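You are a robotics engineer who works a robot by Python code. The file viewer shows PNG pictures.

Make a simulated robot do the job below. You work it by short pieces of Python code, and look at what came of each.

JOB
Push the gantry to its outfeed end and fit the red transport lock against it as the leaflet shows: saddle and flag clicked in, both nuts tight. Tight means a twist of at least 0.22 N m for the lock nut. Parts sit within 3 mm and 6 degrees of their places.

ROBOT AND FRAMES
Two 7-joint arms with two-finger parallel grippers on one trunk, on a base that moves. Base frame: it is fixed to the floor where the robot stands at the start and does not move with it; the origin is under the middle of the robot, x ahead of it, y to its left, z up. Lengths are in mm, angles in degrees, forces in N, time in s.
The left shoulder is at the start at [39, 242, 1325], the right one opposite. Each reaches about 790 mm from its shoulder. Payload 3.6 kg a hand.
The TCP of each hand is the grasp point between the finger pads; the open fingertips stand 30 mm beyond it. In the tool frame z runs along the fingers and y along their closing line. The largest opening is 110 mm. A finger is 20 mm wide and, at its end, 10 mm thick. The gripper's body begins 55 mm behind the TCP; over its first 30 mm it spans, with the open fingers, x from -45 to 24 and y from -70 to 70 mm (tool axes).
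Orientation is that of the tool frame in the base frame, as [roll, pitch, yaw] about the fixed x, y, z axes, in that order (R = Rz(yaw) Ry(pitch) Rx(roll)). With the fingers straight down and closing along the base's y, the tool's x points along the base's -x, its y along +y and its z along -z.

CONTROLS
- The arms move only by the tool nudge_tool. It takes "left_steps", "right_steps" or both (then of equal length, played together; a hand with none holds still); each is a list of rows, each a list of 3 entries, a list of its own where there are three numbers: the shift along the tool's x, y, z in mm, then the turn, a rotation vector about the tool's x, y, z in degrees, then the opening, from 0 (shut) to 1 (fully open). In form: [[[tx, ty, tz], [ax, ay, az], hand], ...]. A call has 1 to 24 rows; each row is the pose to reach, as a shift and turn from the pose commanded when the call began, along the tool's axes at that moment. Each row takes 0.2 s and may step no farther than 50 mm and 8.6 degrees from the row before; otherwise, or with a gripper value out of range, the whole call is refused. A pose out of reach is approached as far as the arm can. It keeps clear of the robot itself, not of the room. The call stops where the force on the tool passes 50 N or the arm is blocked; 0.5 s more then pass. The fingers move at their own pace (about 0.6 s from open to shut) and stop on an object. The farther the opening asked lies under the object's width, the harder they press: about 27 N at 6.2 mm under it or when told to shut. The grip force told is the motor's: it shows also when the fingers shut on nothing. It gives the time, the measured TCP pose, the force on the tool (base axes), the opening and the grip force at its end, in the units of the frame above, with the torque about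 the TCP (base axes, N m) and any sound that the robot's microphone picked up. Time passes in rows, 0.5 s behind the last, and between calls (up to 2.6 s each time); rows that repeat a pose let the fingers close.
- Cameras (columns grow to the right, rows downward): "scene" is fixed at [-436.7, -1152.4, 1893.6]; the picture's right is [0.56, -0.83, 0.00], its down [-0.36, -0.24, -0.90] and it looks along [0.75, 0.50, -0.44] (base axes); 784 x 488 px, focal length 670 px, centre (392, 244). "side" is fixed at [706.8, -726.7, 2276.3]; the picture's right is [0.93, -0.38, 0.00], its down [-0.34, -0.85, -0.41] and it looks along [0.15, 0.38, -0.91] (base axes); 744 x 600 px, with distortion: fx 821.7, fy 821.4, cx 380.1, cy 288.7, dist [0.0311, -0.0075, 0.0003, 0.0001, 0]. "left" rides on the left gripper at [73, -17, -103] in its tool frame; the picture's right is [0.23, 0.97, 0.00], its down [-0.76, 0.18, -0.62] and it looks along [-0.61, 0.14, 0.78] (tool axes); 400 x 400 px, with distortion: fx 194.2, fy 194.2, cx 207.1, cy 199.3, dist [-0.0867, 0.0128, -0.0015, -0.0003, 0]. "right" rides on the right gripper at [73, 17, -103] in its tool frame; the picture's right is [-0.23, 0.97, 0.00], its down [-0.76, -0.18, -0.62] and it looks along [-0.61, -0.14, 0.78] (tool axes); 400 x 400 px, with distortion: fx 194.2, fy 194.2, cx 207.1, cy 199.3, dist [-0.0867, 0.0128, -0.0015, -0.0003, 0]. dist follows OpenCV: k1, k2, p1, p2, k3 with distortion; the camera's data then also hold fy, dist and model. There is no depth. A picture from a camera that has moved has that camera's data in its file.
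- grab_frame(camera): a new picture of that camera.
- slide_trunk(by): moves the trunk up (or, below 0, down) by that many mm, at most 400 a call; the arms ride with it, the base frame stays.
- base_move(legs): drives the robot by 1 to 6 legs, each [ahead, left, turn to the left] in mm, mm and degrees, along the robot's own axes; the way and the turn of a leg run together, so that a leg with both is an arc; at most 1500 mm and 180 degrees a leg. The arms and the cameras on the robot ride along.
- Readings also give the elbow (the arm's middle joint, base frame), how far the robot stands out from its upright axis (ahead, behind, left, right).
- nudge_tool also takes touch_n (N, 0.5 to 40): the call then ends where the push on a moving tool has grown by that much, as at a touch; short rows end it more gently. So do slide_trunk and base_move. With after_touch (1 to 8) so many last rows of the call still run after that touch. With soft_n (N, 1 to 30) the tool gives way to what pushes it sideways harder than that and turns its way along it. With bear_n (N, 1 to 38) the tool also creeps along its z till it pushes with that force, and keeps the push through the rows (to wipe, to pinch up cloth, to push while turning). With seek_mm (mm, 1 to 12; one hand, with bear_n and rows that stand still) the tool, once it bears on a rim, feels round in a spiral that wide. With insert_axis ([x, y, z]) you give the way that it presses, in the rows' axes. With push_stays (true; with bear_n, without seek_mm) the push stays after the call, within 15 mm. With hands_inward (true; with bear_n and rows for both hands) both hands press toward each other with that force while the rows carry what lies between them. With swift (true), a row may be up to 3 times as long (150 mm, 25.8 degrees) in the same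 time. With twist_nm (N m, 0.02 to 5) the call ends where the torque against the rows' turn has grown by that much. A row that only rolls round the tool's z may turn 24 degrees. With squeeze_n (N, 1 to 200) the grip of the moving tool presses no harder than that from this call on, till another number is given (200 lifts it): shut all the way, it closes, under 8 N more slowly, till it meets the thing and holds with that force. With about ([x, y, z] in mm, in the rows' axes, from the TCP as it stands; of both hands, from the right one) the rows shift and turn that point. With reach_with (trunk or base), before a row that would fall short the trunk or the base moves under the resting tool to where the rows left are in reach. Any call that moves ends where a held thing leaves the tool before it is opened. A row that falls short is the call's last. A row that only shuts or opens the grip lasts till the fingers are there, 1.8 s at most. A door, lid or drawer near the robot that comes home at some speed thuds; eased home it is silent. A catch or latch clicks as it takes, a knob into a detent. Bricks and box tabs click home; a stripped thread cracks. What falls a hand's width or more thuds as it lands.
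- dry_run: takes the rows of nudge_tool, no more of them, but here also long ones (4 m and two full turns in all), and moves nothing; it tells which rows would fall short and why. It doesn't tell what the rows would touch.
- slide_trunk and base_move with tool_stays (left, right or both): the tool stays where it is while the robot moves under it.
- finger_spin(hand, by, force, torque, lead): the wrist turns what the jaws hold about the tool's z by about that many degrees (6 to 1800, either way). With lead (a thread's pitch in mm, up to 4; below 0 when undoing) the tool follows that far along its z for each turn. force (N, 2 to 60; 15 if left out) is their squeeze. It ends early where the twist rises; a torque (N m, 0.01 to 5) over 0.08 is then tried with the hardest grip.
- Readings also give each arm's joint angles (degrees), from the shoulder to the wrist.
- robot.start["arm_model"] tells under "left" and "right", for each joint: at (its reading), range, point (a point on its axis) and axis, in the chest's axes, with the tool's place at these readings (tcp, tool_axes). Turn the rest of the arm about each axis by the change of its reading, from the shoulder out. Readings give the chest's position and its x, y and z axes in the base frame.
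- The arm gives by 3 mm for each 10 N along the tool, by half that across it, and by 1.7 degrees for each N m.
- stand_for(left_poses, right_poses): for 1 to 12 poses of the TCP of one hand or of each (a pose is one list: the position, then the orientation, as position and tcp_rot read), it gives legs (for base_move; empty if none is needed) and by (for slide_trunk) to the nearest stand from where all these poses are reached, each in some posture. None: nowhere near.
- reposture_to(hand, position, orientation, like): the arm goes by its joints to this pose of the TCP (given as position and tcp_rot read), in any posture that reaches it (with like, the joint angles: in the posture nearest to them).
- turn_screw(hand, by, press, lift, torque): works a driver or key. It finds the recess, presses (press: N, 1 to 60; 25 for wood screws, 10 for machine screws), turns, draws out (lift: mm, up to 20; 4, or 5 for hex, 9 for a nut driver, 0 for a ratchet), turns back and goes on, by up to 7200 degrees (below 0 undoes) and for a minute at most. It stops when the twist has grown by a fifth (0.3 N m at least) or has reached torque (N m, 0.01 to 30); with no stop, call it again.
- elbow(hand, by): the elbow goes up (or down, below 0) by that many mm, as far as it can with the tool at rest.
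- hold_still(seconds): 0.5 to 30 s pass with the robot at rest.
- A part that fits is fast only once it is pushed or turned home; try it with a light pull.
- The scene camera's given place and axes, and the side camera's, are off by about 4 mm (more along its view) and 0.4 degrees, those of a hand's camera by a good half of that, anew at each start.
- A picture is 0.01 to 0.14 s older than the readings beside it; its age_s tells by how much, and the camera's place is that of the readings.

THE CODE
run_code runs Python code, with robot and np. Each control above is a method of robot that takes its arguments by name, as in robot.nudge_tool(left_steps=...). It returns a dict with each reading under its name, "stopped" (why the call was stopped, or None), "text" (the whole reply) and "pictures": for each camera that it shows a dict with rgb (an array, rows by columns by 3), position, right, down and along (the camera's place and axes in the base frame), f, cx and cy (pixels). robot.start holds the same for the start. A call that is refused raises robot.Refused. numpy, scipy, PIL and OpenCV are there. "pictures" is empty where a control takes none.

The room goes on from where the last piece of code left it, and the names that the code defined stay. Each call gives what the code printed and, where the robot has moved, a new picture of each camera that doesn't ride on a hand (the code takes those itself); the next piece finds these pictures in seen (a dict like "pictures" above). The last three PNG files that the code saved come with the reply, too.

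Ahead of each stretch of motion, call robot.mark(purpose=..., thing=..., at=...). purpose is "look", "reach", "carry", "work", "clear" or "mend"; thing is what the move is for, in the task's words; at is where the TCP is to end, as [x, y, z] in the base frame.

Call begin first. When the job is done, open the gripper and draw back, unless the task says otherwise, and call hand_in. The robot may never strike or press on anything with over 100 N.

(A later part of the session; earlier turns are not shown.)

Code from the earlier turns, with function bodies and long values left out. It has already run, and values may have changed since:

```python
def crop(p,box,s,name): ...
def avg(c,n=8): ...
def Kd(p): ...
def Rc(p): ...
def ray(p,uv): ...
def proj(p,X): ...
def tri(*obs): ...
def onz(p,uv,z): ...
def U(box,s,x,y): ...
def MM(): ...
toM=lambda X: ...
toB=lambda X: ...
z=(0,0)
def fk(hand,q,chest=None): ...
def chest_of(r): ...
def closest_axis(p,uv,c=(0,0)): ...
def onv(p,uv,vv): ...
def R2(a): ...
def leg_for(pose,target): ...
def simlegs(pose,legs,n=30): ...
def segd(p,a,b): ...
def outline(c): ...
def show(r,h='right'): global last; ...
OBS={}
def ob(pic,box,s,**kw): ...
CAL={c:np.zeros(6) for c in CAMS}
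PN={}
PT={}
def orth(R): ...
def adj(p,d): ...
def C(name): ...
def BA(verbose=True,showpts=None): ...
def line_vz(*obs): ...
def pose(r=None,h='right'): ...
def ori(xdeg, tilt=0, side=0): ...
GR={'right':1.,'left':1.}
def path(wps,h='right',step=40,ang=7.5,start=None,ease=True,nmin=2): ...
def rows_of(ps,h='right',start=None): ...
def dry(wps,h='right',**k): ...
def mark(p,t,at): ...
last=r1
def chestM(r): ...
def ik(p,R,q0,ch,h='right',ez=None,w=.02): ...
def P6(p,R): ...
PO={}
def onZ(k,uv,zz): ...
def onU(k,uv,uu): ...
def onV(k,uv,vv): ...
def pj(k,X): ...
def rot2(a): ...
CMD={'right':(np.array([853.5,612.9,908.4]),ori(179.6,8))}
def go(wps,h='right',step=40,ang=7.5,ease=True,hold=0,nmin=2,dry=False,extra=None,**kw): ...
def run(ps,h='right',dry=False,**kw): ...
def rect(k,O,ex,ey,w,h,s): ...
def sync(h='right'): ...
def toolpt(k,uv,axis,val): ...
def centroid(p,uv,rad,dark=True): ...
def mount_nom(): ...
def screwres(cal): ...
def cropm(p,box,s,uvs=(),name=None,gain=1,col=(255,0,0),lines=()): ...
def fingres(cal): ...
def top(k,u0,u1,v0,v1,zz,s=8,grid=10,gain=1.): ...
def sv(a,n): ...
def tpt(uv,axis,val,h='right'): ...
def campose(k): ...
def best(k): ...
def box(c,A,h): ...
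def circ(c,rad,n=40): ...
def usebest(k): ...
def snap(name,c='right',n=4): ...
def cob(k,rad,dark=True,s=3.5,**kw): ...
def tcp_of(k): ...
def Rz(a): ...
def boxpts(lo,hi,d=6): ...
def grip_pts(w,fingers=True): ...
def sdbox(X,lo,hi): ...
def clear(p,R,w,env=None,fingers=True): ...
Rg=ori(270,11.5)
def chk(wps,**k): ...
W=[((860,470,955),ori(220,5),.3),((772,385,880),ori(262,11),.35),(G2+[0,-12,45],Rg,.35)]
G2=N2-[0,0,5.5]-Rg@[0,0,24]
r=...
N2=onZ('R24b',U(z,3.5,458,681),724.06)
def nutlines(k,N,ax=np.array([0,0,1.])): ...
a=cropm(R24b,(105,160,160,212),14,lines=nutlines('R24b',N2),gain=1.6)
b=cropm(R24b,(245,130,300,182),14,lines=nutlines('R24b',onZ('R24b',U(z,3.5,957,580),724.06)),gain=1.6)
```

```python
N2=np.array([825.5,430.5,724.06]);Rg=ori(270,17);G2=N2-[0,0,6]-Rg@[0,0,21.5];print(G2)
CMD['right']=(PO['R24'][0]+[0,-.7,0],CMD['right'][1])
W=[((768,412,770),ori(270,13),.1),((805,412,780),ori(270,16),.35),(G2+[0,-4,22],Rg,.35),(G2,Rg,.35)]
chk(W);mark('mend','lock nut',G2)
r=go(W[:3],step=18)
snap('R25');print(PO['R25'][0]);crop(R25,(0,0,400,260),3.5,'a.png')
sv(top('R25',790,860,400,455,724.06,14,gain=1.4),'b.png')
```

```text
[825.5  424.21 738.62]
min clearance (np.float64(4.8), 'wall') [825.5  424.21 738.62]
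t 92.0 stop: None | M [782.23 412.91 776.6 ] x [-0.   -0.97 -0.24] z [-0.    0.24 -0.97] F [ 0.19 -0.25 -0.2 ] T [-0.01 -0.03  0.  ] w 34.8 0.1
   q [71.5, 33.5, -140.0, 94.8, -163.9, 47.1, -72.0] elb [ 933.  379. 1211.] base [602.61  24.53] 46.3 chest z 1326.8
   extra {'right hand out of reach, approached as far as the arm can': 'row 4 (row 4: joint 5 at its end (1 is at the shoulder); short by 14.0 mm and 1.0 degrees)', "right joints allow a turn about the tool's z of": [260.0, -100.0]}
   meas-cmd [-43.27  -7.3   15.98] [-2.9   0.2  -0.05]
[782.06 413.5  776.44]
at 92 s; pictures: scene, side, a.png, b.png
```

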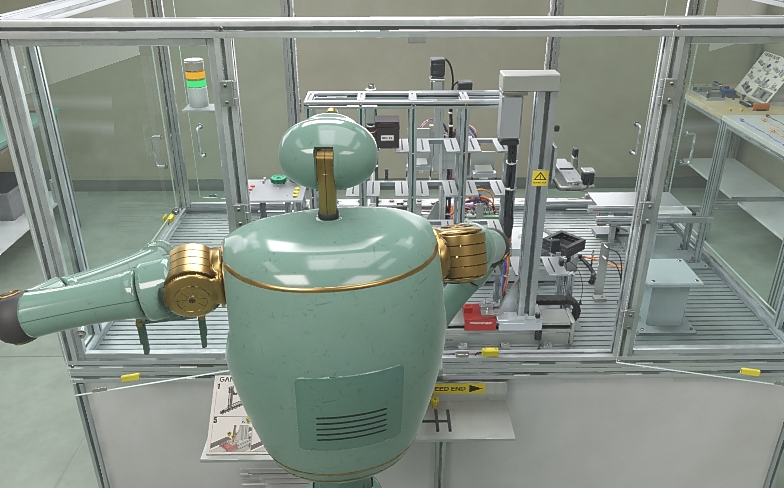

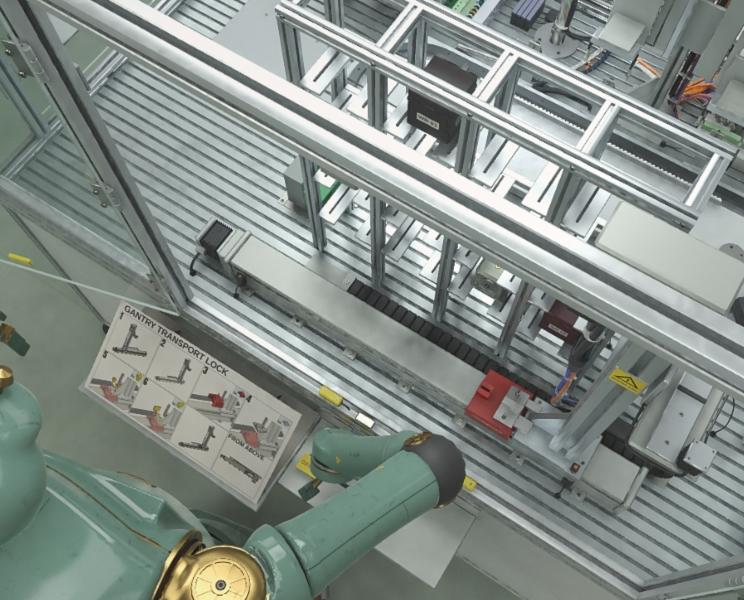

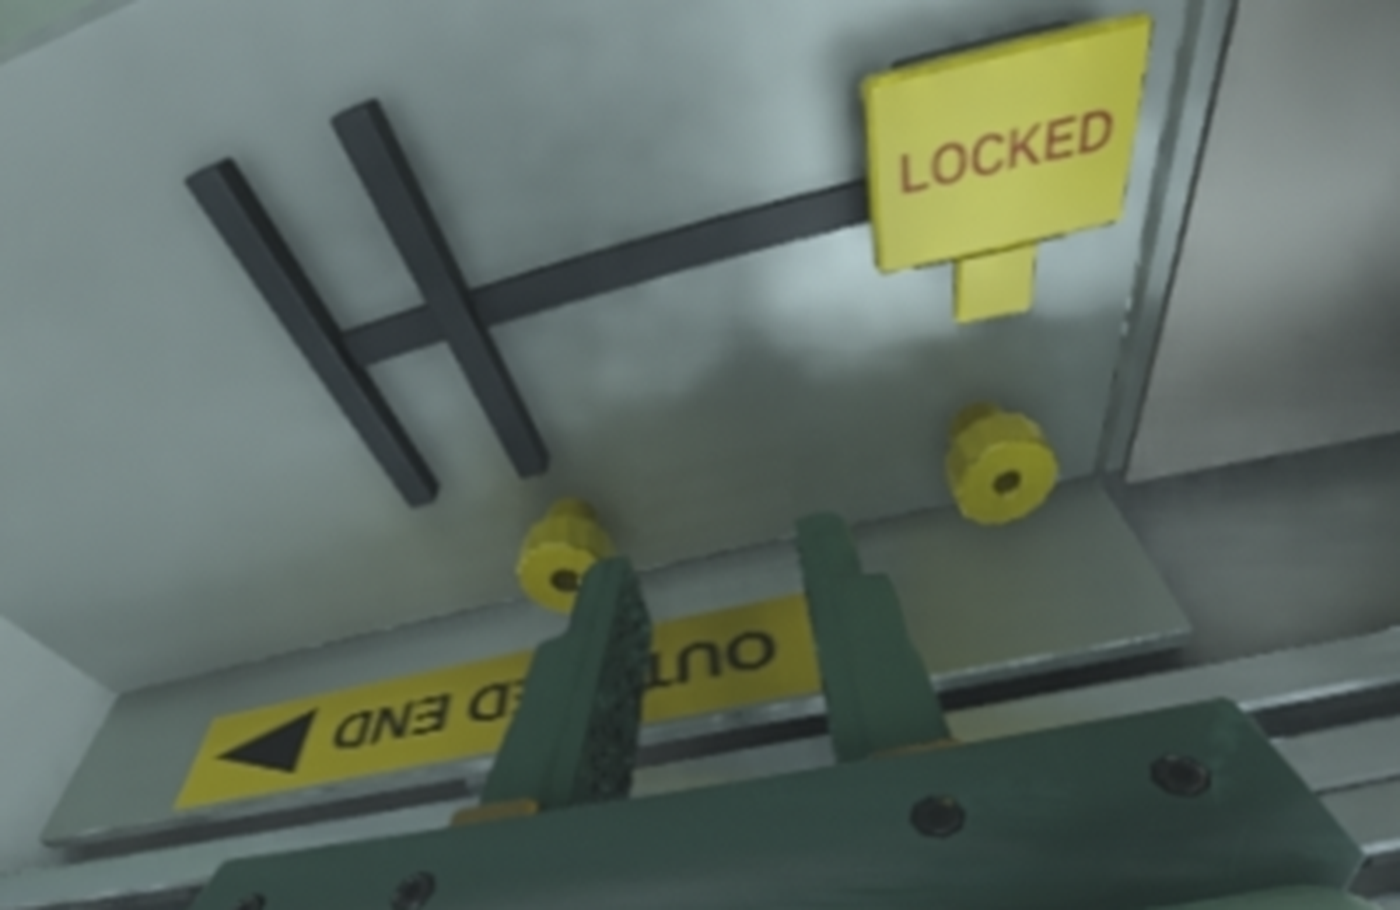

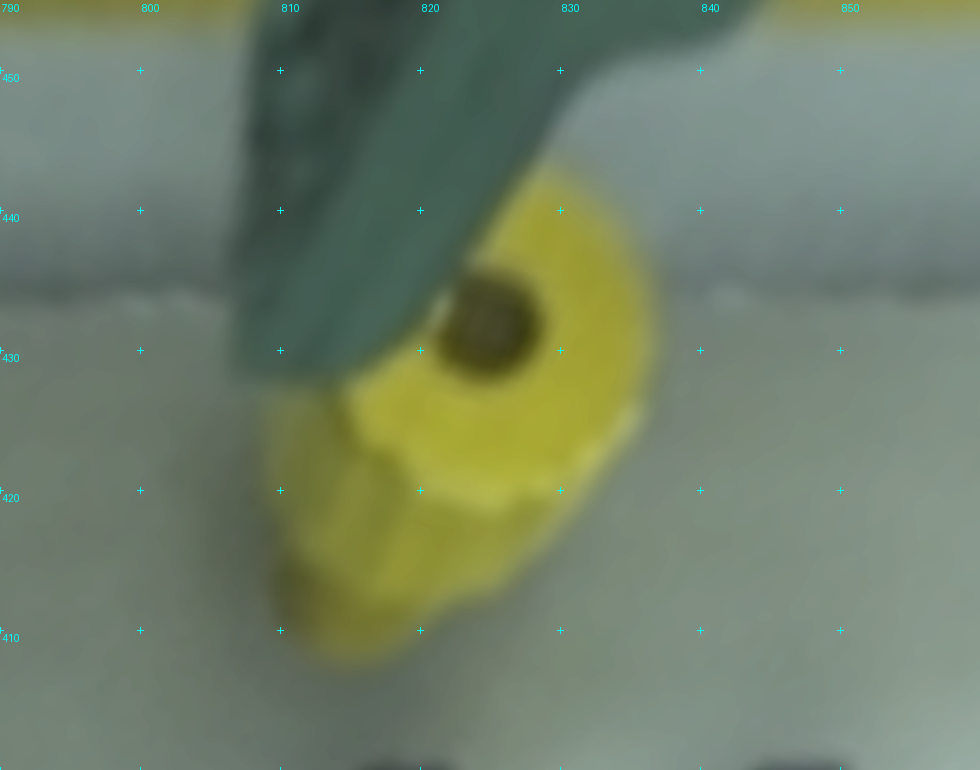

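```python
CMD['right']=PO['R25'];GR['right']=.32
ch=chestM(last);qc=np.array(last['right_joint angles'])
N1=toM(PT['nut1']);Rn1=ori(-60,30);G1=N1-[0,0,6]-Rn1@[0,0,22]
F0=np.array([715.2,362,712.5]);F1=np.array([926.2,610.6,926])
poses=[('nut2',G2,Rg),('nut1',G1,Rn1),('near az180 t17',(971,587,955),ori(180,17)),('near az240 t17',(974,581,955),ori(240,17)),('near az245',(977,587,945),ori(245)),('near az145',(977,587,945),ori(145)),('far az245',(977,635,945),ori(245)),('far az145',(977,635,945),ori(145)),('far t30',(968,630,955),ori(220,30))]
for a in(45,):
    for az,t in[(-90,a),(90,-a)]: poses.append(('flagpick %d %d'%(az,t),F0-ori(az,t)@[0,0,22],ori(az,t)))
    for az,t in[(90,a-90),(-90,90-a)]: poses.append(('flagput %d %d'%(az,t),F1-ori(az,t)@[0,0,22],ori(az,t)))
for n,p,R in poses:
    p=np.array(p,float);wz=(p-R[:,2]*190)[2]
    for q0 in([60,45,-100,80,-140,50,-60],[60,45,-100,80,50,-50,100],[60,45,-100,80,50,-50,-60]):
        q,e,Ps=ik(p,R,np.array(q0,float),ch,ez=(1327+wz)/2+15)
        if e<1: print(n,q.round(),Ps[3].round())
```

```text
nut2 [  43.   46. -102.   85.   35.  -50.  105.] [1001.  297. 1139.]
nut2 [  42.   46. -101.   85.   35.  -50.  105.] [1002.  295. 1138.]
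nut1 [  50.   34. -118.   84.    8.  -43.  111.] [ 944.  327. 1129.]
nut1 [  49.   34. -117.   84.    8.  -43.  110.] [ 945.  325. 1128.]
near az180 t17 [  70.   55.  -90.   72. -140.   93.  -82.] [1027.  344. 1247.]
near az180 t17 [ 70.  55. -90.  72.  96. -93. 153.] [1027.  343. 1247.]
near az240 t17 [  61.   66.  -81.   87. -140.   73. -129.] [1072.  297. 1247.]
near az240 t17 [ 61.  66. -81.  87.  81. -73.  92.] [1072.  297. 1247.]
near az240 t17 [ 61.  66. -81.  87.  81. -73.  92.] [1072.  297. 1247.]
near az245 [  67.   58.  -87.   67. -118.   80. -157.] [1043.  328. 1246.]
near az245 [ 67.  58. -86.  67. 108. -80.  68.] [1044.  328. 1246.]
near az245 [ 67.  58. -87.  67. 108. -80.  68.] [1044.  328. 1246.]
near az145 [  67.   58.  -86.   67. -118.   80.  -57.] [1043.  328. 1246.]
near az145 [ 67.  58. -86.  67. 108. -80. 168.] [1044.  328. 1246.]
far az245 [  74.   47.  -95.   45. -108.   79. -168.] [ 992.  368. 1246.]
far az245 [ 73.  47. -95.  45. 117. -79.  57.] [ 992.  368. 1246.]
far az245 [ 74.  47. -95.  45. 117. -79.  57.] [ 992.  368. 1246.]
far az145 [  74.   47.  -95.   45. -108.   79.  -68.] [ 992.  368. 1246.]
far az145 [ 74.  47. -95.  45. 117. -79. 157.] [ 992.  368. 1246.]
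far t30 [  68.   54.  -90.   77. -156.   80. -104.] [1027.  340. 1239.]
far t30 [ 68.  54. -90.  77.  70. -80. 122.] [1027.  340. 1238.]
flagpick -90 45 [  45.   18. -134.   83.   18.  -93.  172.] [ 872.  308. 1086.]
flagpick -90 45 [  1.  25. -64.  83. -24. -67. 120.] [ 937.  135. 1032.]
flagpick 90 -45 [  37.   23. -121.   83.  137.   90.  109.] [ 900.  283. 1073.]
flagpick 90 -45 [  48.   15. -140.   83.   23.  -93.   -2.] [ 853.  319. 1093.]
flagput 90 -45 [ 41.  67. -72.  97.  27. -46. -90.] [1084.  263. 1217.]
flagput -90 45 [ 41.  67. -72.  97.  27. -46.  90.] [1084.  263. 1217.]
flagput -90 45 [ 41.  67. -72.  97.  27. -46.  90.] [1084.  262. 1216.]
at 92 s; pictures: none, as the robot has not moved
```

```python
pl=np.array([815,365,850.]);Rl=ori(270,6)
go([(pl,Rl,.35)],dry=True)
qa,e,Ps=ik(pl,Rl,qc,ch,ez=1215);print(qa.round(),e)
for pt_,ez in[((825,375,850),1190),((825,395,810),1170)]:
    qb,e,Ps=ik(np.array(pt_,float),Rg,np.array([43,46,-102,85,35,-50,105.]),ch,ez=ez);print(qb.round(),e)
    for s in np.linspace(0,1,11):
        t,R,Ps,As=fk('right',qa+(qb-qa)*s,ch);print('   ',t.round(),'z',R[:,2],'wrist',Ps[5].round(),clear(t,orth(R),38))
```

```text
4 rows: every row is in reach
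[  61.   57. -114.  115. -159.   66. -106.] 0.00018983234764516124
[ 44.  61. -97. 118.  41. -71. 113.] 7.726739630428167e-05
    [815. 365. 850.] z [-0.    0.1  -0.99] wrist [ 815.  345. 1039.] (np.float64(76.3), 'magL')
    [774. 323. 854.] z [-0.22 -0.1  -0.97] wrist [ 815.  342. 1038.] (np.float64(91.4), 'leaf')
    [730. 298. 873.] z [-0.45 -0.22 -0.86] wrist [ 816.  339. 1037.] (np.float64(85.1), 'leaf')
    [691. 296. 899.] z [-0.66 -0.21 -0.72] wrist [ 817.  337. 1036.] (np.float64(95.3), 'leaf')
    [664. 316. 924.] z [-0.81 -0.09 -0.58] wrist [ 817.  334. 1035.] (np.float64(104.6), 'leaf')
    [655. 350. 938.] z [-0.86  0.1  -0.51] wrist [ 818.  331. 1034.] (np.float64(94.4), 'leaf')
    [666. 387. 938.] z [-0.81  0.31 -0.51] wrist [ 819.  329. 1034.] (np.float64(79.1), 'yelL')
    [695. 415. 922.] z [-0.66  0.47 -0.59] wrist [ 821.  326. 1033.] (np.float64(49.0), 'yelL')
    [736. 424. 896.] z [-0.45  0.53 -0.72] wrist [ 822.  324. 1033.] (np.float64(16.9), 'yelL')
    [781. 410. 869.] z [-0.22  0.47 -0.86] wrist [ 823.  322. 1032.] (np.float64(7.8), 'magL')
    [825. 375. 850.] z [-0.    0.29 -0.96] wrist [ 825.  319. 1032.] (np.float64(61.8), 'magL')
[ 42.  56. -97. 107.  39. -64. 109.] 5.4385312483182805e-05
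    [815. 365. 850.] z [-0.    0.1  -0.99] wrist [ 815.  345. 1039.] (np.float64(76.3), 'magL')
    [777. 326. 849.] z [-0.2  -0.1  -0.97] wrist [ 815.  345. 1034.] (np.float64(86.8), 'magL')
    [736. 304. 862.] z [-0.42 -0.22 -0.88] wrist [ 816.  345. 1030.] (np.float64(78.2), 'leaf')
    [698. 303. 882.] z [-0.62 -0.22 -0.75] wrist [ 816.  344. 1025.] (np.float64(78.6), 'leaf')
    [670. 323. 901.] z [-0.77 -0.11 -0.63] wrist [ 817.  344. 1020.] (np.float64(81.3), 'leaf')
    [660. 358. 910.] z [-0.83  0.07 -0.55] wrist [ 818.  344. 1016.] (np.float64(67.0), 'leaf')
    [669. 396. 906.] z [-0.79  0.28 -0.55] wrist [ 819.  343. 1011.] (np.float64(47.3), 'leaf')
    [696. 426. 889.] z [-0.65  0.44 -0.62] wrist [ 820.  342. 1006.] (np.float64(16.2), 'yelL')
    [736. 438. 862.] z [-0.45  0.51 -0.73] wrist [ 821.  341. 1001.] (np.float64(-6.0), 'yelL')
    [781. 428. 833.] z [-0.22  0.46 -0.86] wrist [823. 340. 996.] (np.float64(-7.2), 'wall')
    [825. 395. 810.] z [-0.    0.29 -0.96] wrist [825. 339. 992.] (np.float64(42.1), 'magL')
at 92 s; pictures: scene, side
```

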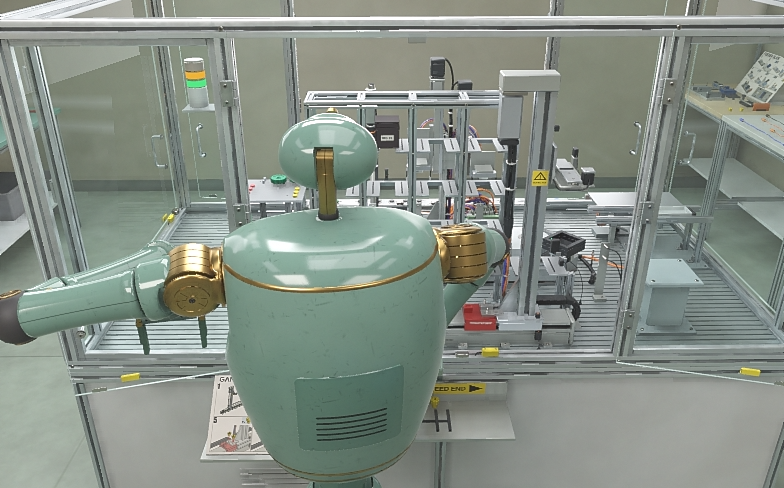

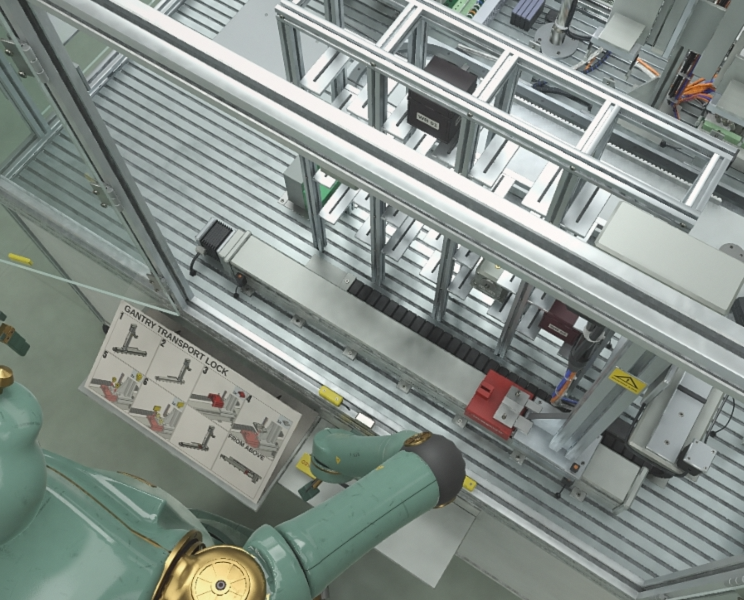

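```python
pl=np.array([835,365,860.]);pt_=np.array([835,360,890.])
qa,e,Ps=ik(pl,Rl,qc,ch,ez=1215);qb,e,Ps=ik(pt_,Rg,np.array([43,46,-102,85,35,-50,105.]),ch,ez=1205)
cl=[clear(t,orth(R),38) for t,R,_,_ in[fk('right',qa+(qb-qa)*s,ch) for s in np.linspace(0,1,31)]];print(min(cl),qb.round())
assert min(cl)[0]>30
r=go([(pl,Rl,.35)])
p6=P6(pt_,Rg);r=robot.reposture_to(hand='right',position=p6[:3],orientation=p6[3:],like=qb.tolist());show(r)
CMD['right']=(pt_,Rg)
N2=np.array([825.2,430.8,724.06]);G2=N2-[0,0,6]-Rg@[0,0,21.5]
W=[((826,405,800),Rg,.35),(G2+[0,-4,22],Rg,.35),(G2,Rg,.35)];chk(W);go(W,dry=True)
```

```text
(np.float64(42.4), 'magL') [ 38.  67. -88. 127.  44. -77. 111.]
t 93.3 stop: None | M [833.12 362.29 859.9 ] x [-0.   -0.99 -0.1 ] z [-0.    0.1  -0.99] F [-0.15 -0.75 -1.1 ] T [0.05 0.02 0.03] w 37.9 0.1
   q [75.3, 57.1, -130.5, 117.6, -156.7, 58.7, -98.2] elb [1043.  330. 1249.] base [602.61  24.53] 46.4 chest z 1326.1
   extra {"right joints allow a turn about the tool's z of": [300.0, -80.0]}
   meas-cmd [-1.88 -2.71 -0.1 ] [-0.    0.2   0.02]
t 97.5 stop: None | M [835.08 359.34 888.7 ] x [ 0.   -0.96 -0.29] z [-0.    0.29 -0.96] F [0.86 0.01 0.8 ] T [ 0.02 -0.02 -0.03] w 37.9 0.1
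   q [35.1, 67.3, -84.8, 127.0, 43.9, -77.3, 110.1] elb [1087.  246. 1201.] base [602.61  24.53] 46.3 chest z 1327.4
min clearance (np.float64(4.5), 'wall') [825.2  424.51 738.62]
6 rows: every row is in reach
at 97 s; pictures: scene, side
```

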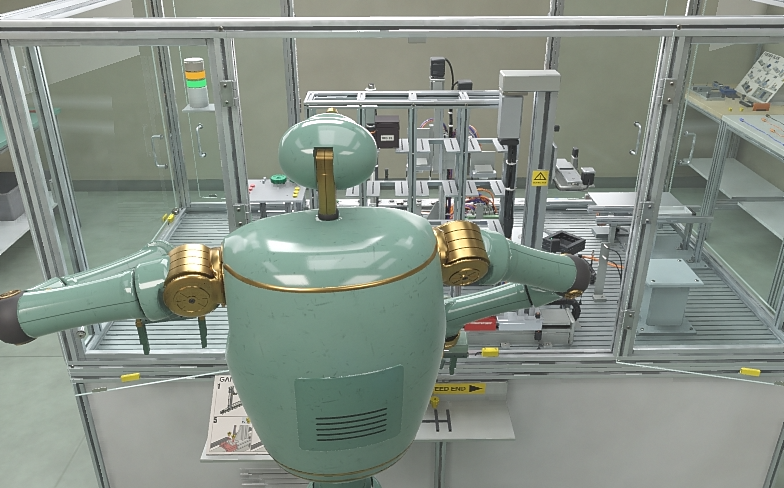

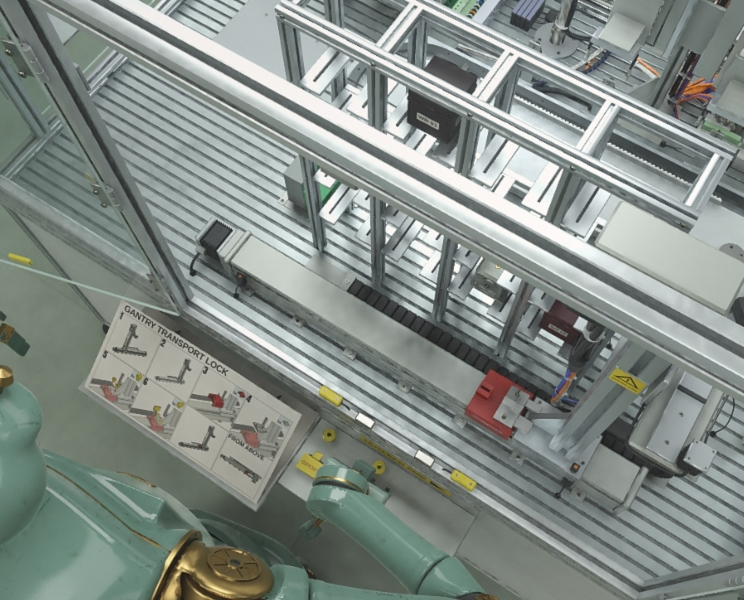

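```python
mark('reach','lock nut',G2)
r=go(W[:2],step=35)
r=go([(G2,Rg,.35)],step=5,touch_n=6)
snap('R26');print(PO['R26'][0],G2);crop(R26,(0,0,400,260),3.5,'a.png')
sv(top('R26',795,855,405,455,724.06,16,gain=1.5),'b.png')
```

```text
t 99.1 stop: None | M [825.33 420.52 758.8 ] x [-0.   -0.96 -0.29] z [ 0.    0.29 -0.96] F [ 0.38 -0.51  0.8 ] T [ 0.03  0.02 -0.01] w 37.9 0.0
   q [33.8, 49.2, -86.6, 91.1, 37.5, -56.4, 97.7] elb [1022.  268. 1135.] base [602.61  24.53] 46.3 chest z 1327.0
   extra {"right joints allow a turn about the tool's z of": [150.0, -310.0]}
   meas-cmd [ 0.13  0.   -1.82] [-0.1  0.  -0.2]
t 100.7 stop: None | M [825.68 425.03 738.1 ] x [-0.   -0.96 -0.29] z [-0.    0.29 -0.96] F [0.28 0.05 0.2 ] T [ 0.01 -0.02  0.01] w 37.9 0.2
   q [32.9, 46.2, -86.7, 85.3, 36.1, -53.0, 96.1] elb [1008.  266. 1119.] base [602.61  24.53] 46.3 chest z 1327.0
   extra {"right joints allow a turn about the tool's z of": [150.0, -310.0]}
   meas-cmd [ 0.48  0.52 -0.52] [ 0.    0.1  -0.07]
[825.7  424.71 737.9 ] [825.2  424.51 738.62]
at 101 s; pictures: scene, side, a.png, b.png
```

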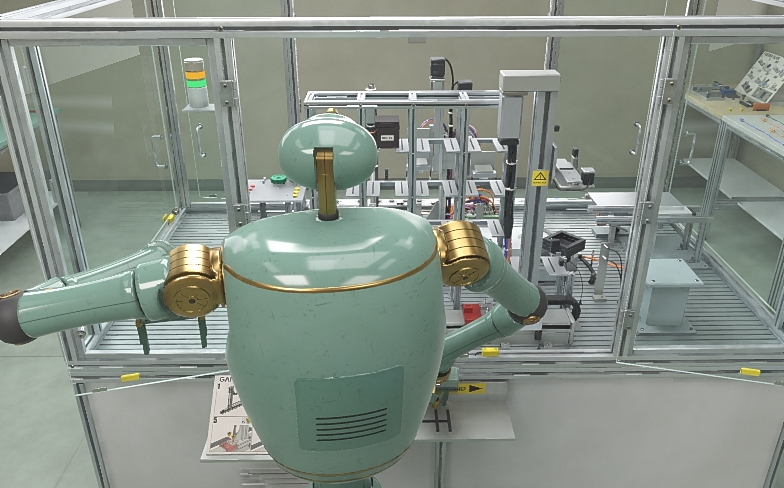

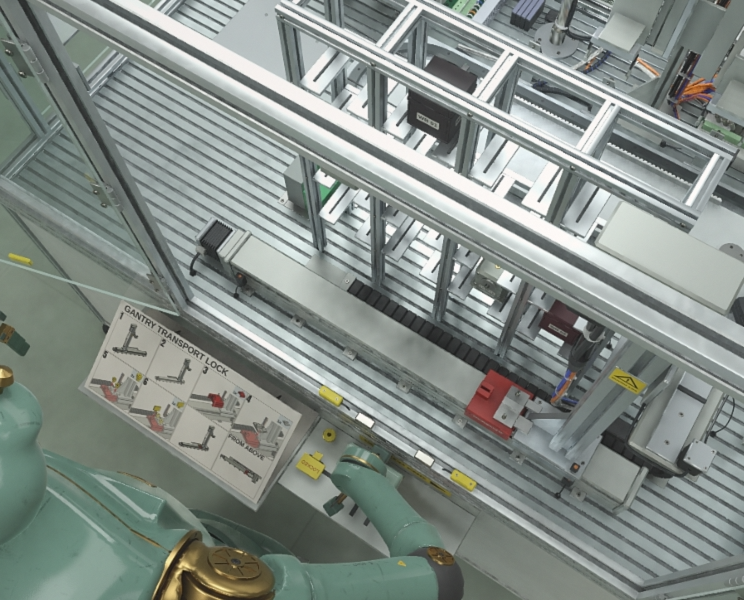

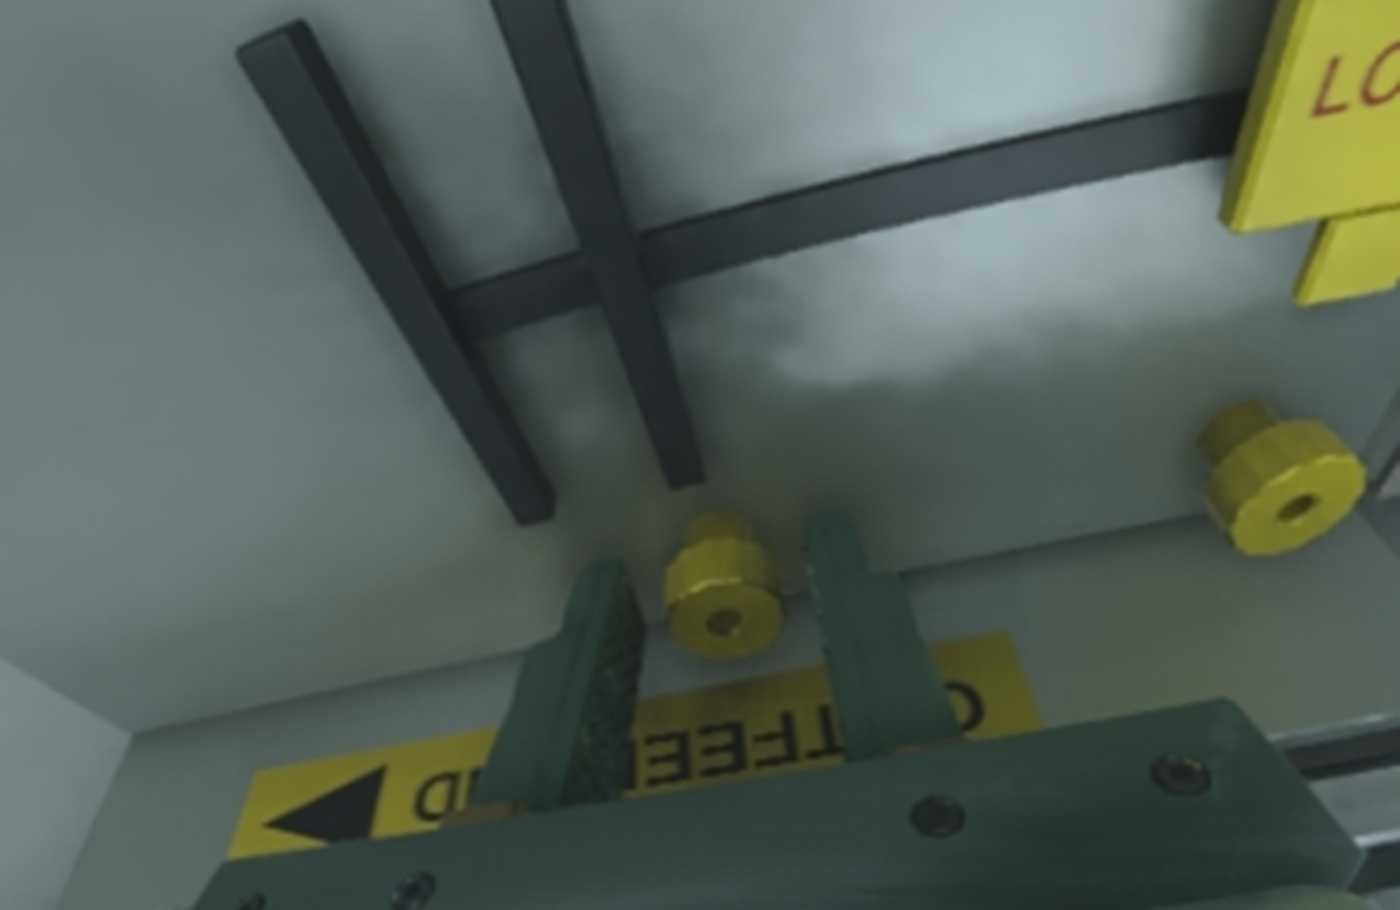

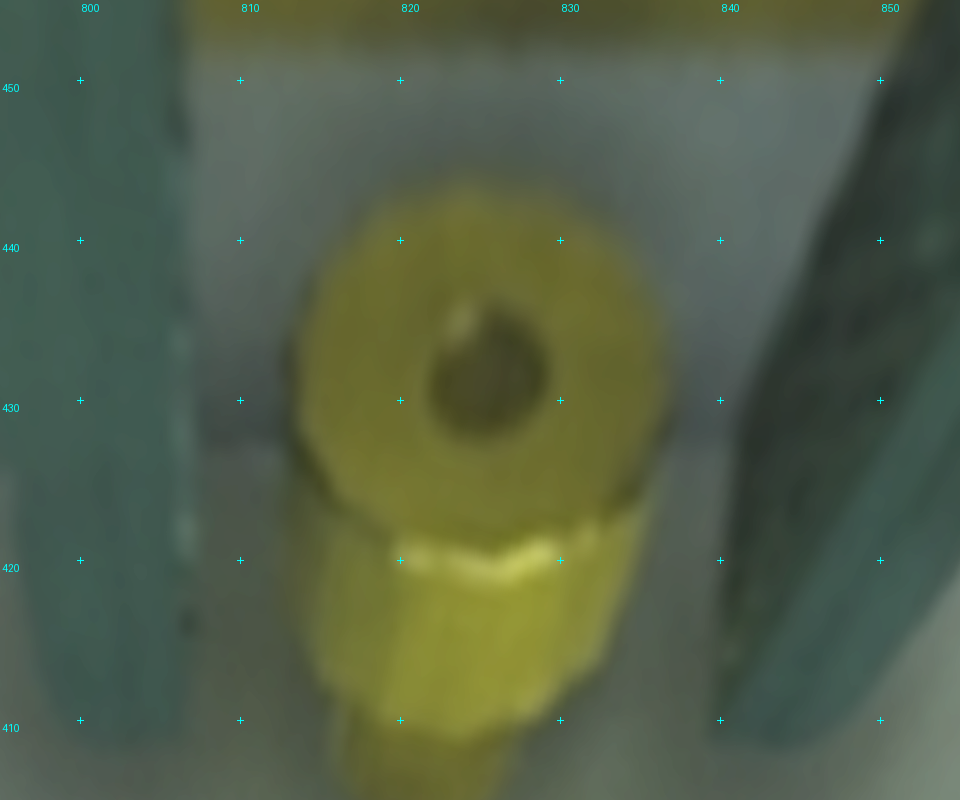

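```python
r=go([(None,None,0)],nmin=1,ease=False,squeeze_n=6)
snap('R27');print(PO['R27'][0]);cropm(R27,(165,125,255,200),13,name='a.png',gain=1.5)
sv(top('R27',795,855,405,455,724.06,16,gain=1.5),'b.png')
```

```text
t 102.1 stop: None | M [824.35 424.01 738.7 ] x [-0.   -0.96 -0.29] z [ 0.    0.29 -0.96] F [0.5  0.02 2.  ] T [-0.01 -0.01  0.02] w 24.6 5.3
   q [33.0, 46.2, -86.6, 85.4, 36.4, -53.1, 95.9] elb [1009.  269. 1124.] base [602.61  24.53] 46.3 chest z 1327.0
   extra {'left_mean force': [-0.02, 0.06, -0.17], 'right_mean force': [0.11, -0.07, 0.54], "right joints allow a turn about the tool's z of": [150.0, -310.0]}
   meas-cmd [-0.85 -0.51  0.08] [-0.   -0.1  -0.13]
[825.35 424.46 738.7 ]
at 102 s; pictures: scene, side, a.png, b.png
```

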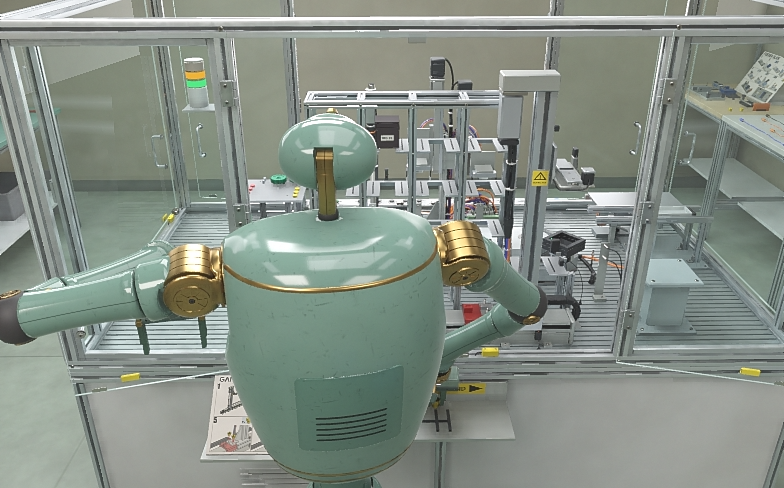

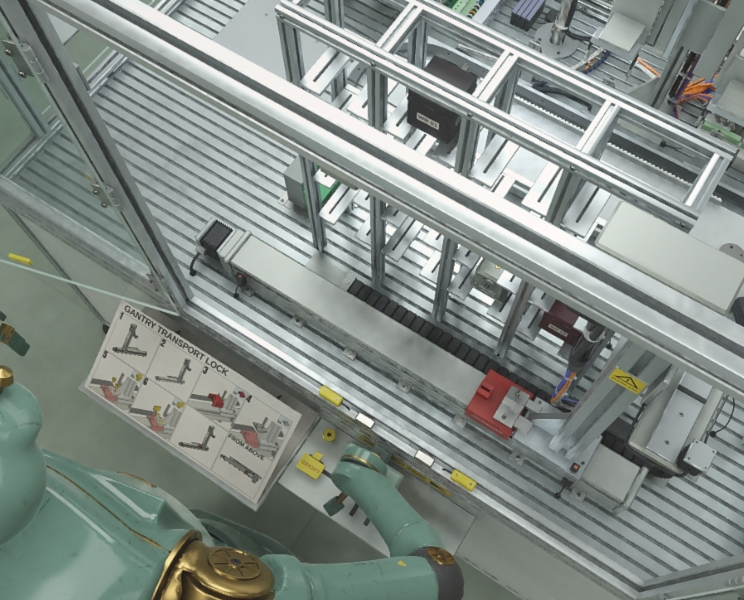

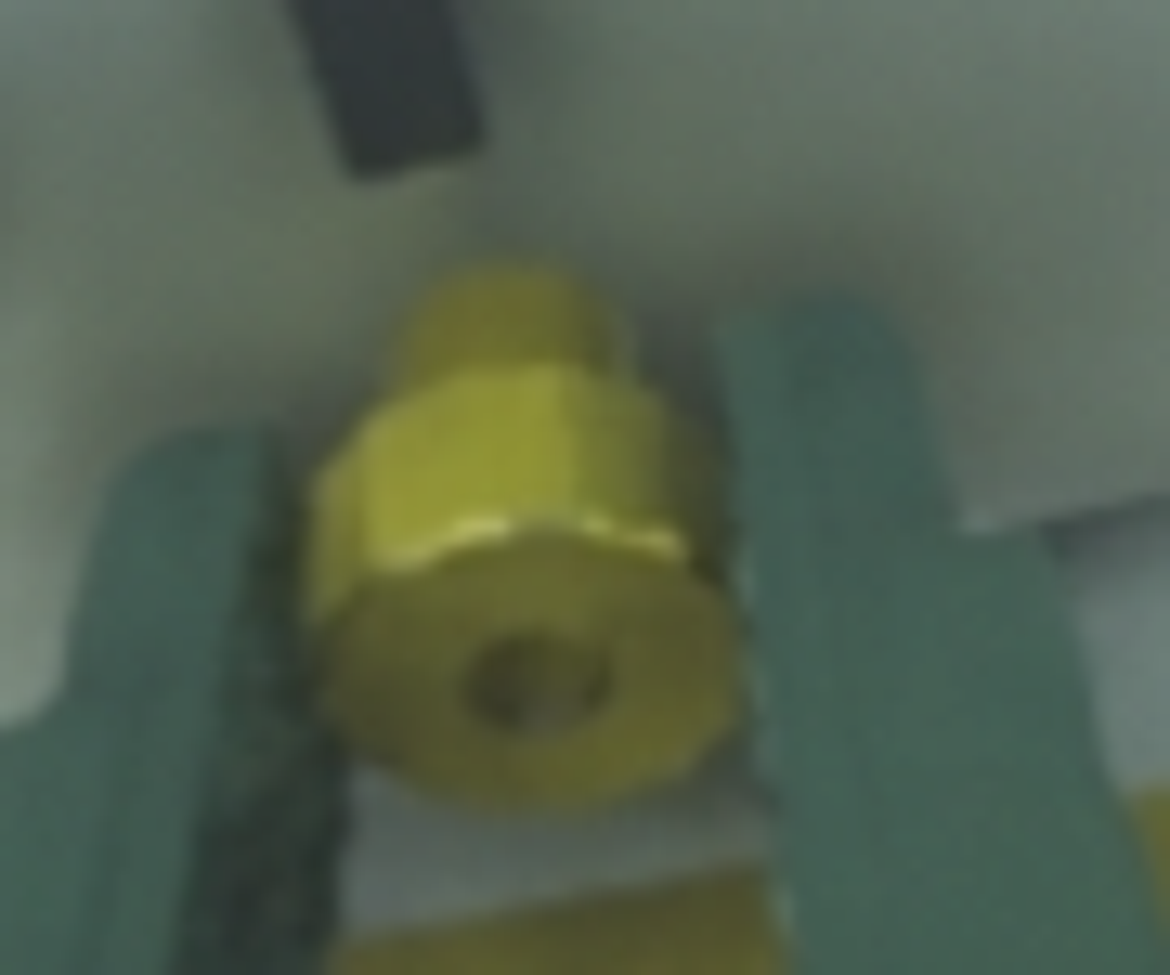

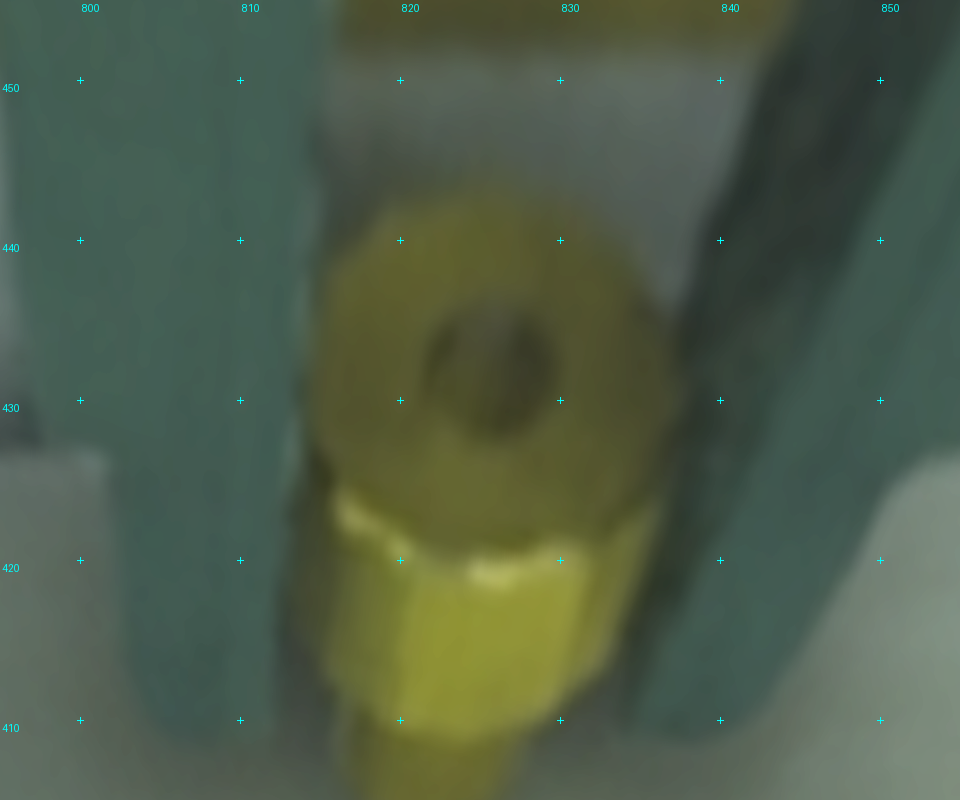

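```python
p,R=PO['R27'];NT=R.T@(np.array([825.6,431.7,724.06])-p);NA=R.T@[0,0,1.];print(NT,NA)
SN=np.array([977.3,586.9,914.3]);SF=np.array([977.2,635.0,914.3])
Rp=ori(225,17);Pp=SN+[0,0,26+9]-Rp@NT
W=[(G2+[0,-6,25],Rg,0),((840,410,860),ori(262,17),0),((880,450,940),ori(248,17),0),(Pp+[-8,-15,22],ori(228,17),0),(Pp,Rp,0)]
chk(W);go(W,dry=True)
mark('carry','lock nut',Pp-[0,0,12])
r=go(W,step=35,squeeze_n=15)
snap('R28');print(PO['R28'][0],Pp);crop(R28,(0,0,400,260),3.5,'a.png')
def nutl(k,N,A,dims=[(0,12),(0,3.5),(12,12),(26,7)]):
    A=A/np.linalg.norm(A);e1=np.cross(A,[0,1,0]);e1/=np.linalg.norm(e1);e2=np.cross(A,e1);a=np.linspace(0,2*np.pi,40)[:,None]
    return [pj(k,N-A*dz+rad*(np.cos(a)*e1+np.sin(a)*e2)) for dz,rad in dims]
p,R=PO['R28']
sv(np.hstack([cropm(R28,(175,110,245,200),11,gain=1.3),cropm(R28,(175,110,245,200),11,gain=1.3,lines=nutl('R28',p+R@NT,R@NA)+[pj('R28',circ(SN,3)),pj('R28',circ(SN-[0,0,16],4))],col=(0,255,255))]),'b.png')
```

```text
[-2.66 -0.23 16.12] [-0.29 -0.   -0.96]
min clearance (np.float64(5.6), 'wall') [825.2  423.46 742.45]
12 rows: every row is in reach
t 105.2 stop: None | M [970.53 583.57 965.8 ] x [-0.67 -0.68 -0.3 ] z [ 0.21  0.21 -0.95] F [ 0.36 -0.01 -0.2 ] T [0.   0.   0.01] w 24.2 15.9
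   q [55.5, 62.7, -70.4, 86.1, 81.5, -86.0, 109.0] elb [1067.  300. 1229.] base [602.61  24.53] 46.3 chest z 1324.8
   extra {"right joints allow a turn about the tool's z of": [60.0, -280.0]}
   meas-cmd [-1.47  1.63  1.86] [ 0.01 -0.28  0.44]
[970.76 583.65 965.86] [972.01 581.93 963.94]
at 105 s; pictures: scene, side, a.png, b.png
```

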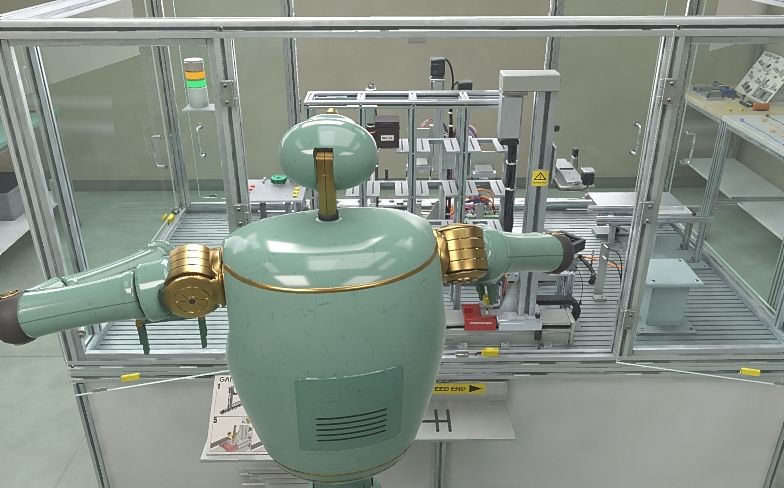

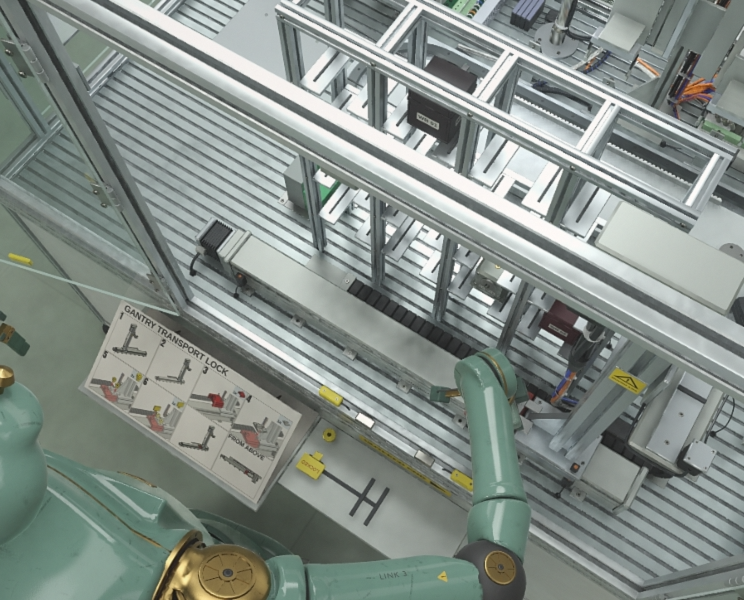

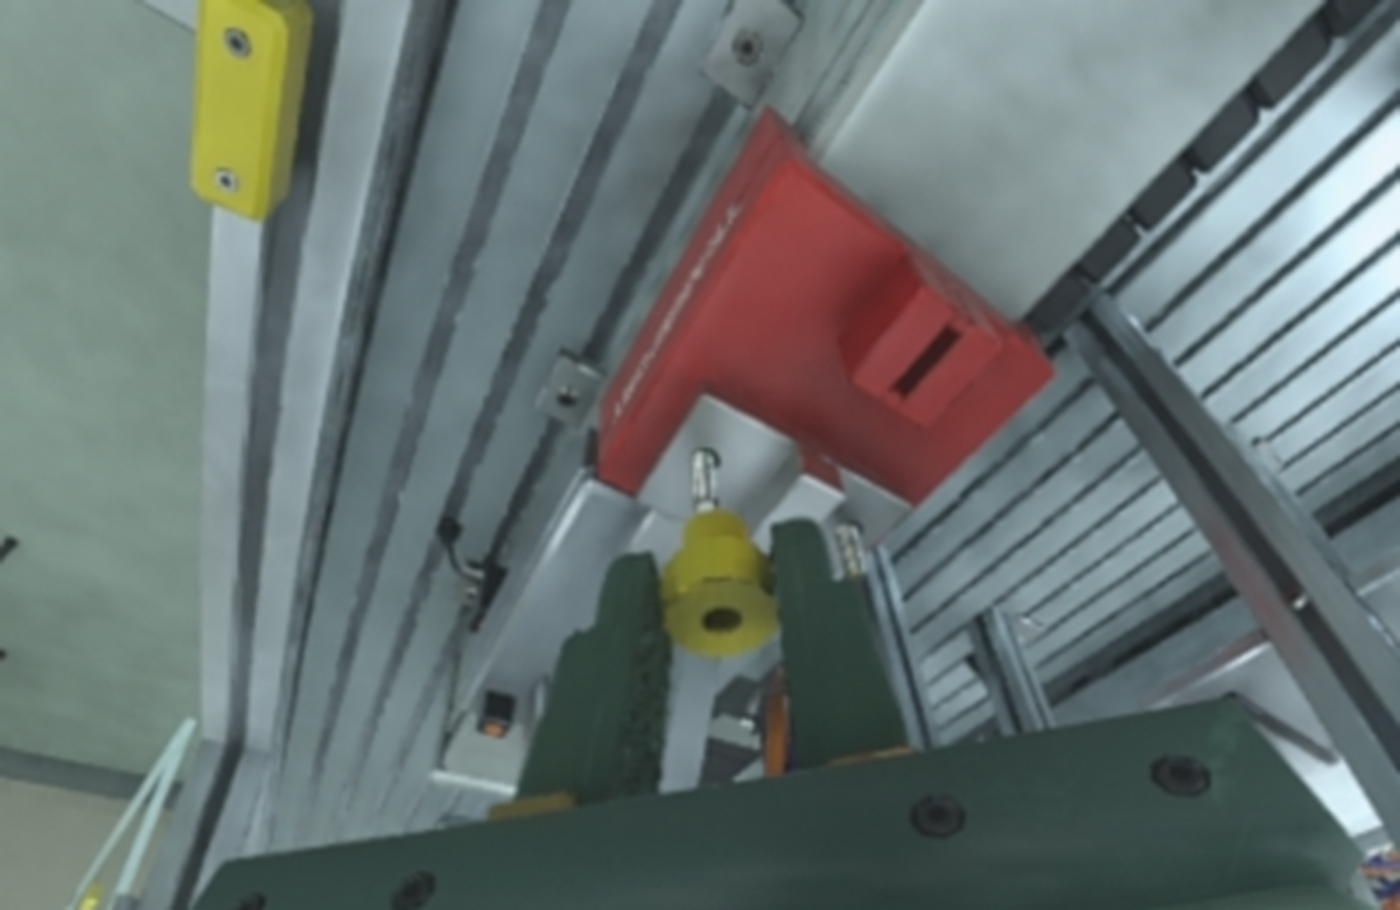

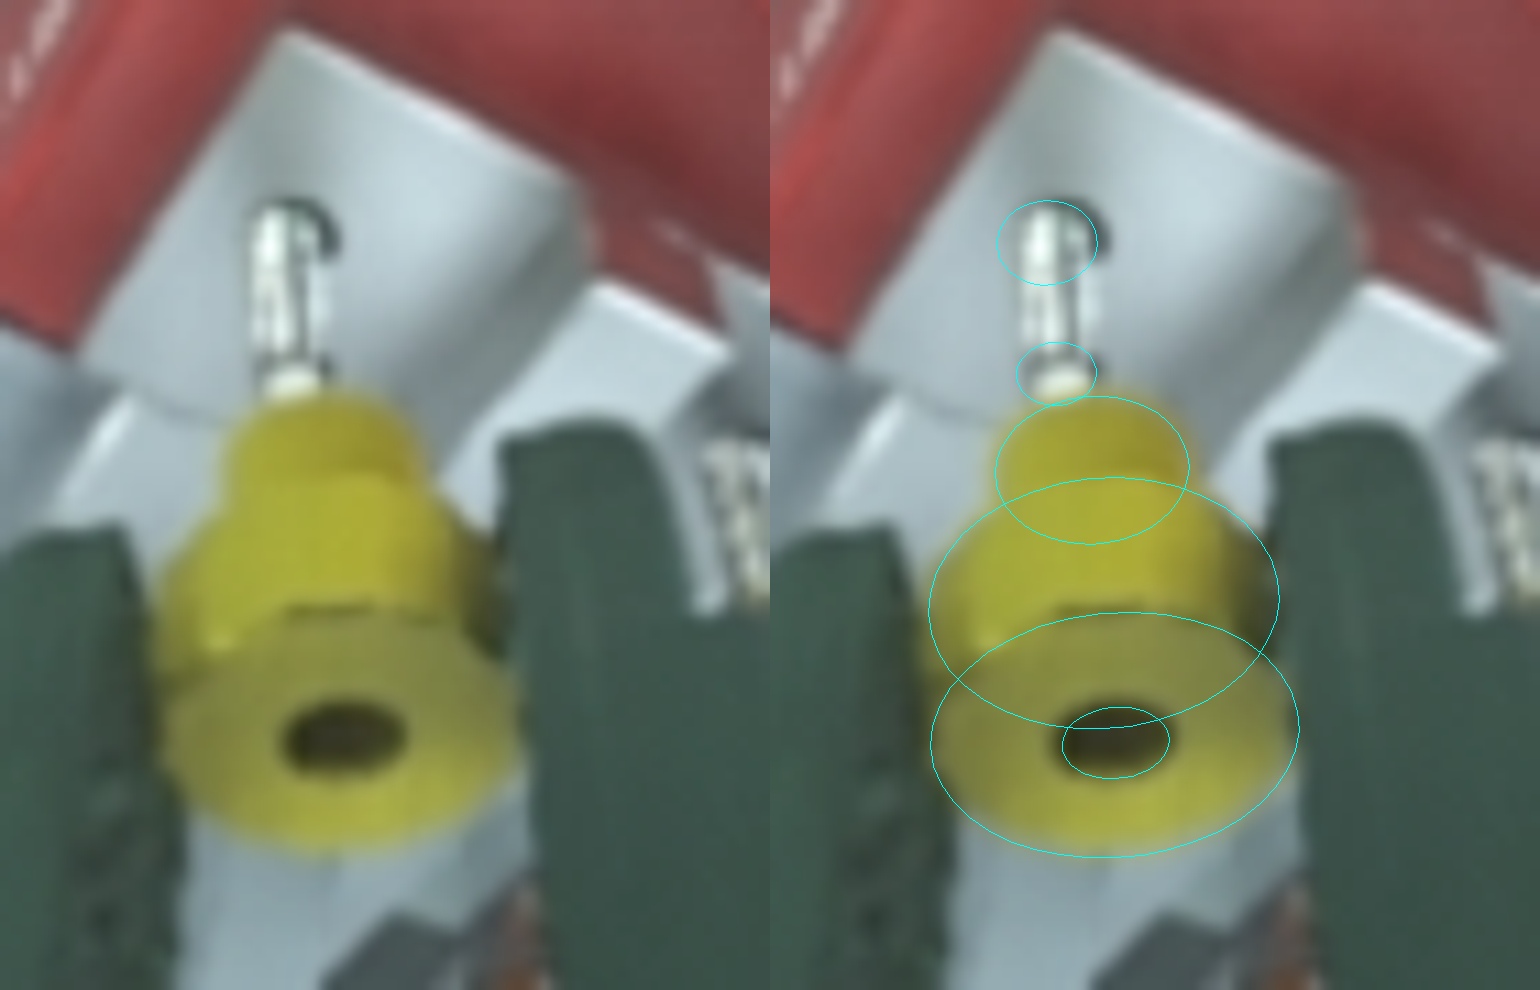

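```python
p,R=PO['R28'];NB=p+R@(NT-NA*26);tgt=SN+R[:,1]*.3;e=tgt-NB;print(NB,e)
CMD['right']=(p,CMD['right'][1]);c=p+[e[0],e[1],0]
r=go([(c+[0,0,-5],None,0),(c+[0,0,-27],None,0)],step=1.6,touch_n=3.5)
print(r['text'][-200:])
snap('R29');p,R=PO['R29'];print('nut bottom',p+R@(NT-NA*26))
sv(np.hstack([cropm(R29,(175,110,245,200),11,gain=1.3),cropm(R29,(175,110,245,200),11,gain=1.3,lines=nutl('R29',p+R@NT,R@NA)+[pj('R29',circ(SN,3)),pj('R29',circ(SN-[0,0,16],4))],col=(0,255,255))]),'b.png')
```

```text
[976.23 588.7  925.26] [  0.86  -1.59 -10.96]
t 107.5 stop: stopped in row 9 (right hand): the force on the tool changed by as much as was asked; the commanded pose now lies on the row's line, as far along as the tool got | M [972.14 580.98 955.3 ] x [-0.68 -0.67 -0.3 ] z [ 0.21  0.21 -0.95] F [ 0.13  0.88 -0.8 ] T [ 0.07 -0.02  0.01] w 24.2 15.4
   q [54.3, 62.2, -70.5, 85.1, 80.2, -84.4, 109.0] elb [1059.  300. 1225.] base [602.61  24.53] 46.3 chest z 1324.7
   extra {"right joints allow a turn about the tool's z of": [60.0, -280.0], 'stopped in row 9 (right hand)': "the force on the tool changed by as much as was asked; the commanded pose now lies on the row's line, as far along as the tool got"}
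   meas-cmd [ 0.53 -1.08 -0.02] [ 0.07 -0.21 -0.13]
.6865, 0.0], [0.0358, 0.0379, 0.9986]]
stopped in row 9 (right hand): the force on the tool changed by as much as was asked; the commanded pose now lies on the row's line, as far along as the tool got
nut bottom [977.76 585.78 914.32]
at 108 s; pictures: scene, side, b.png
```

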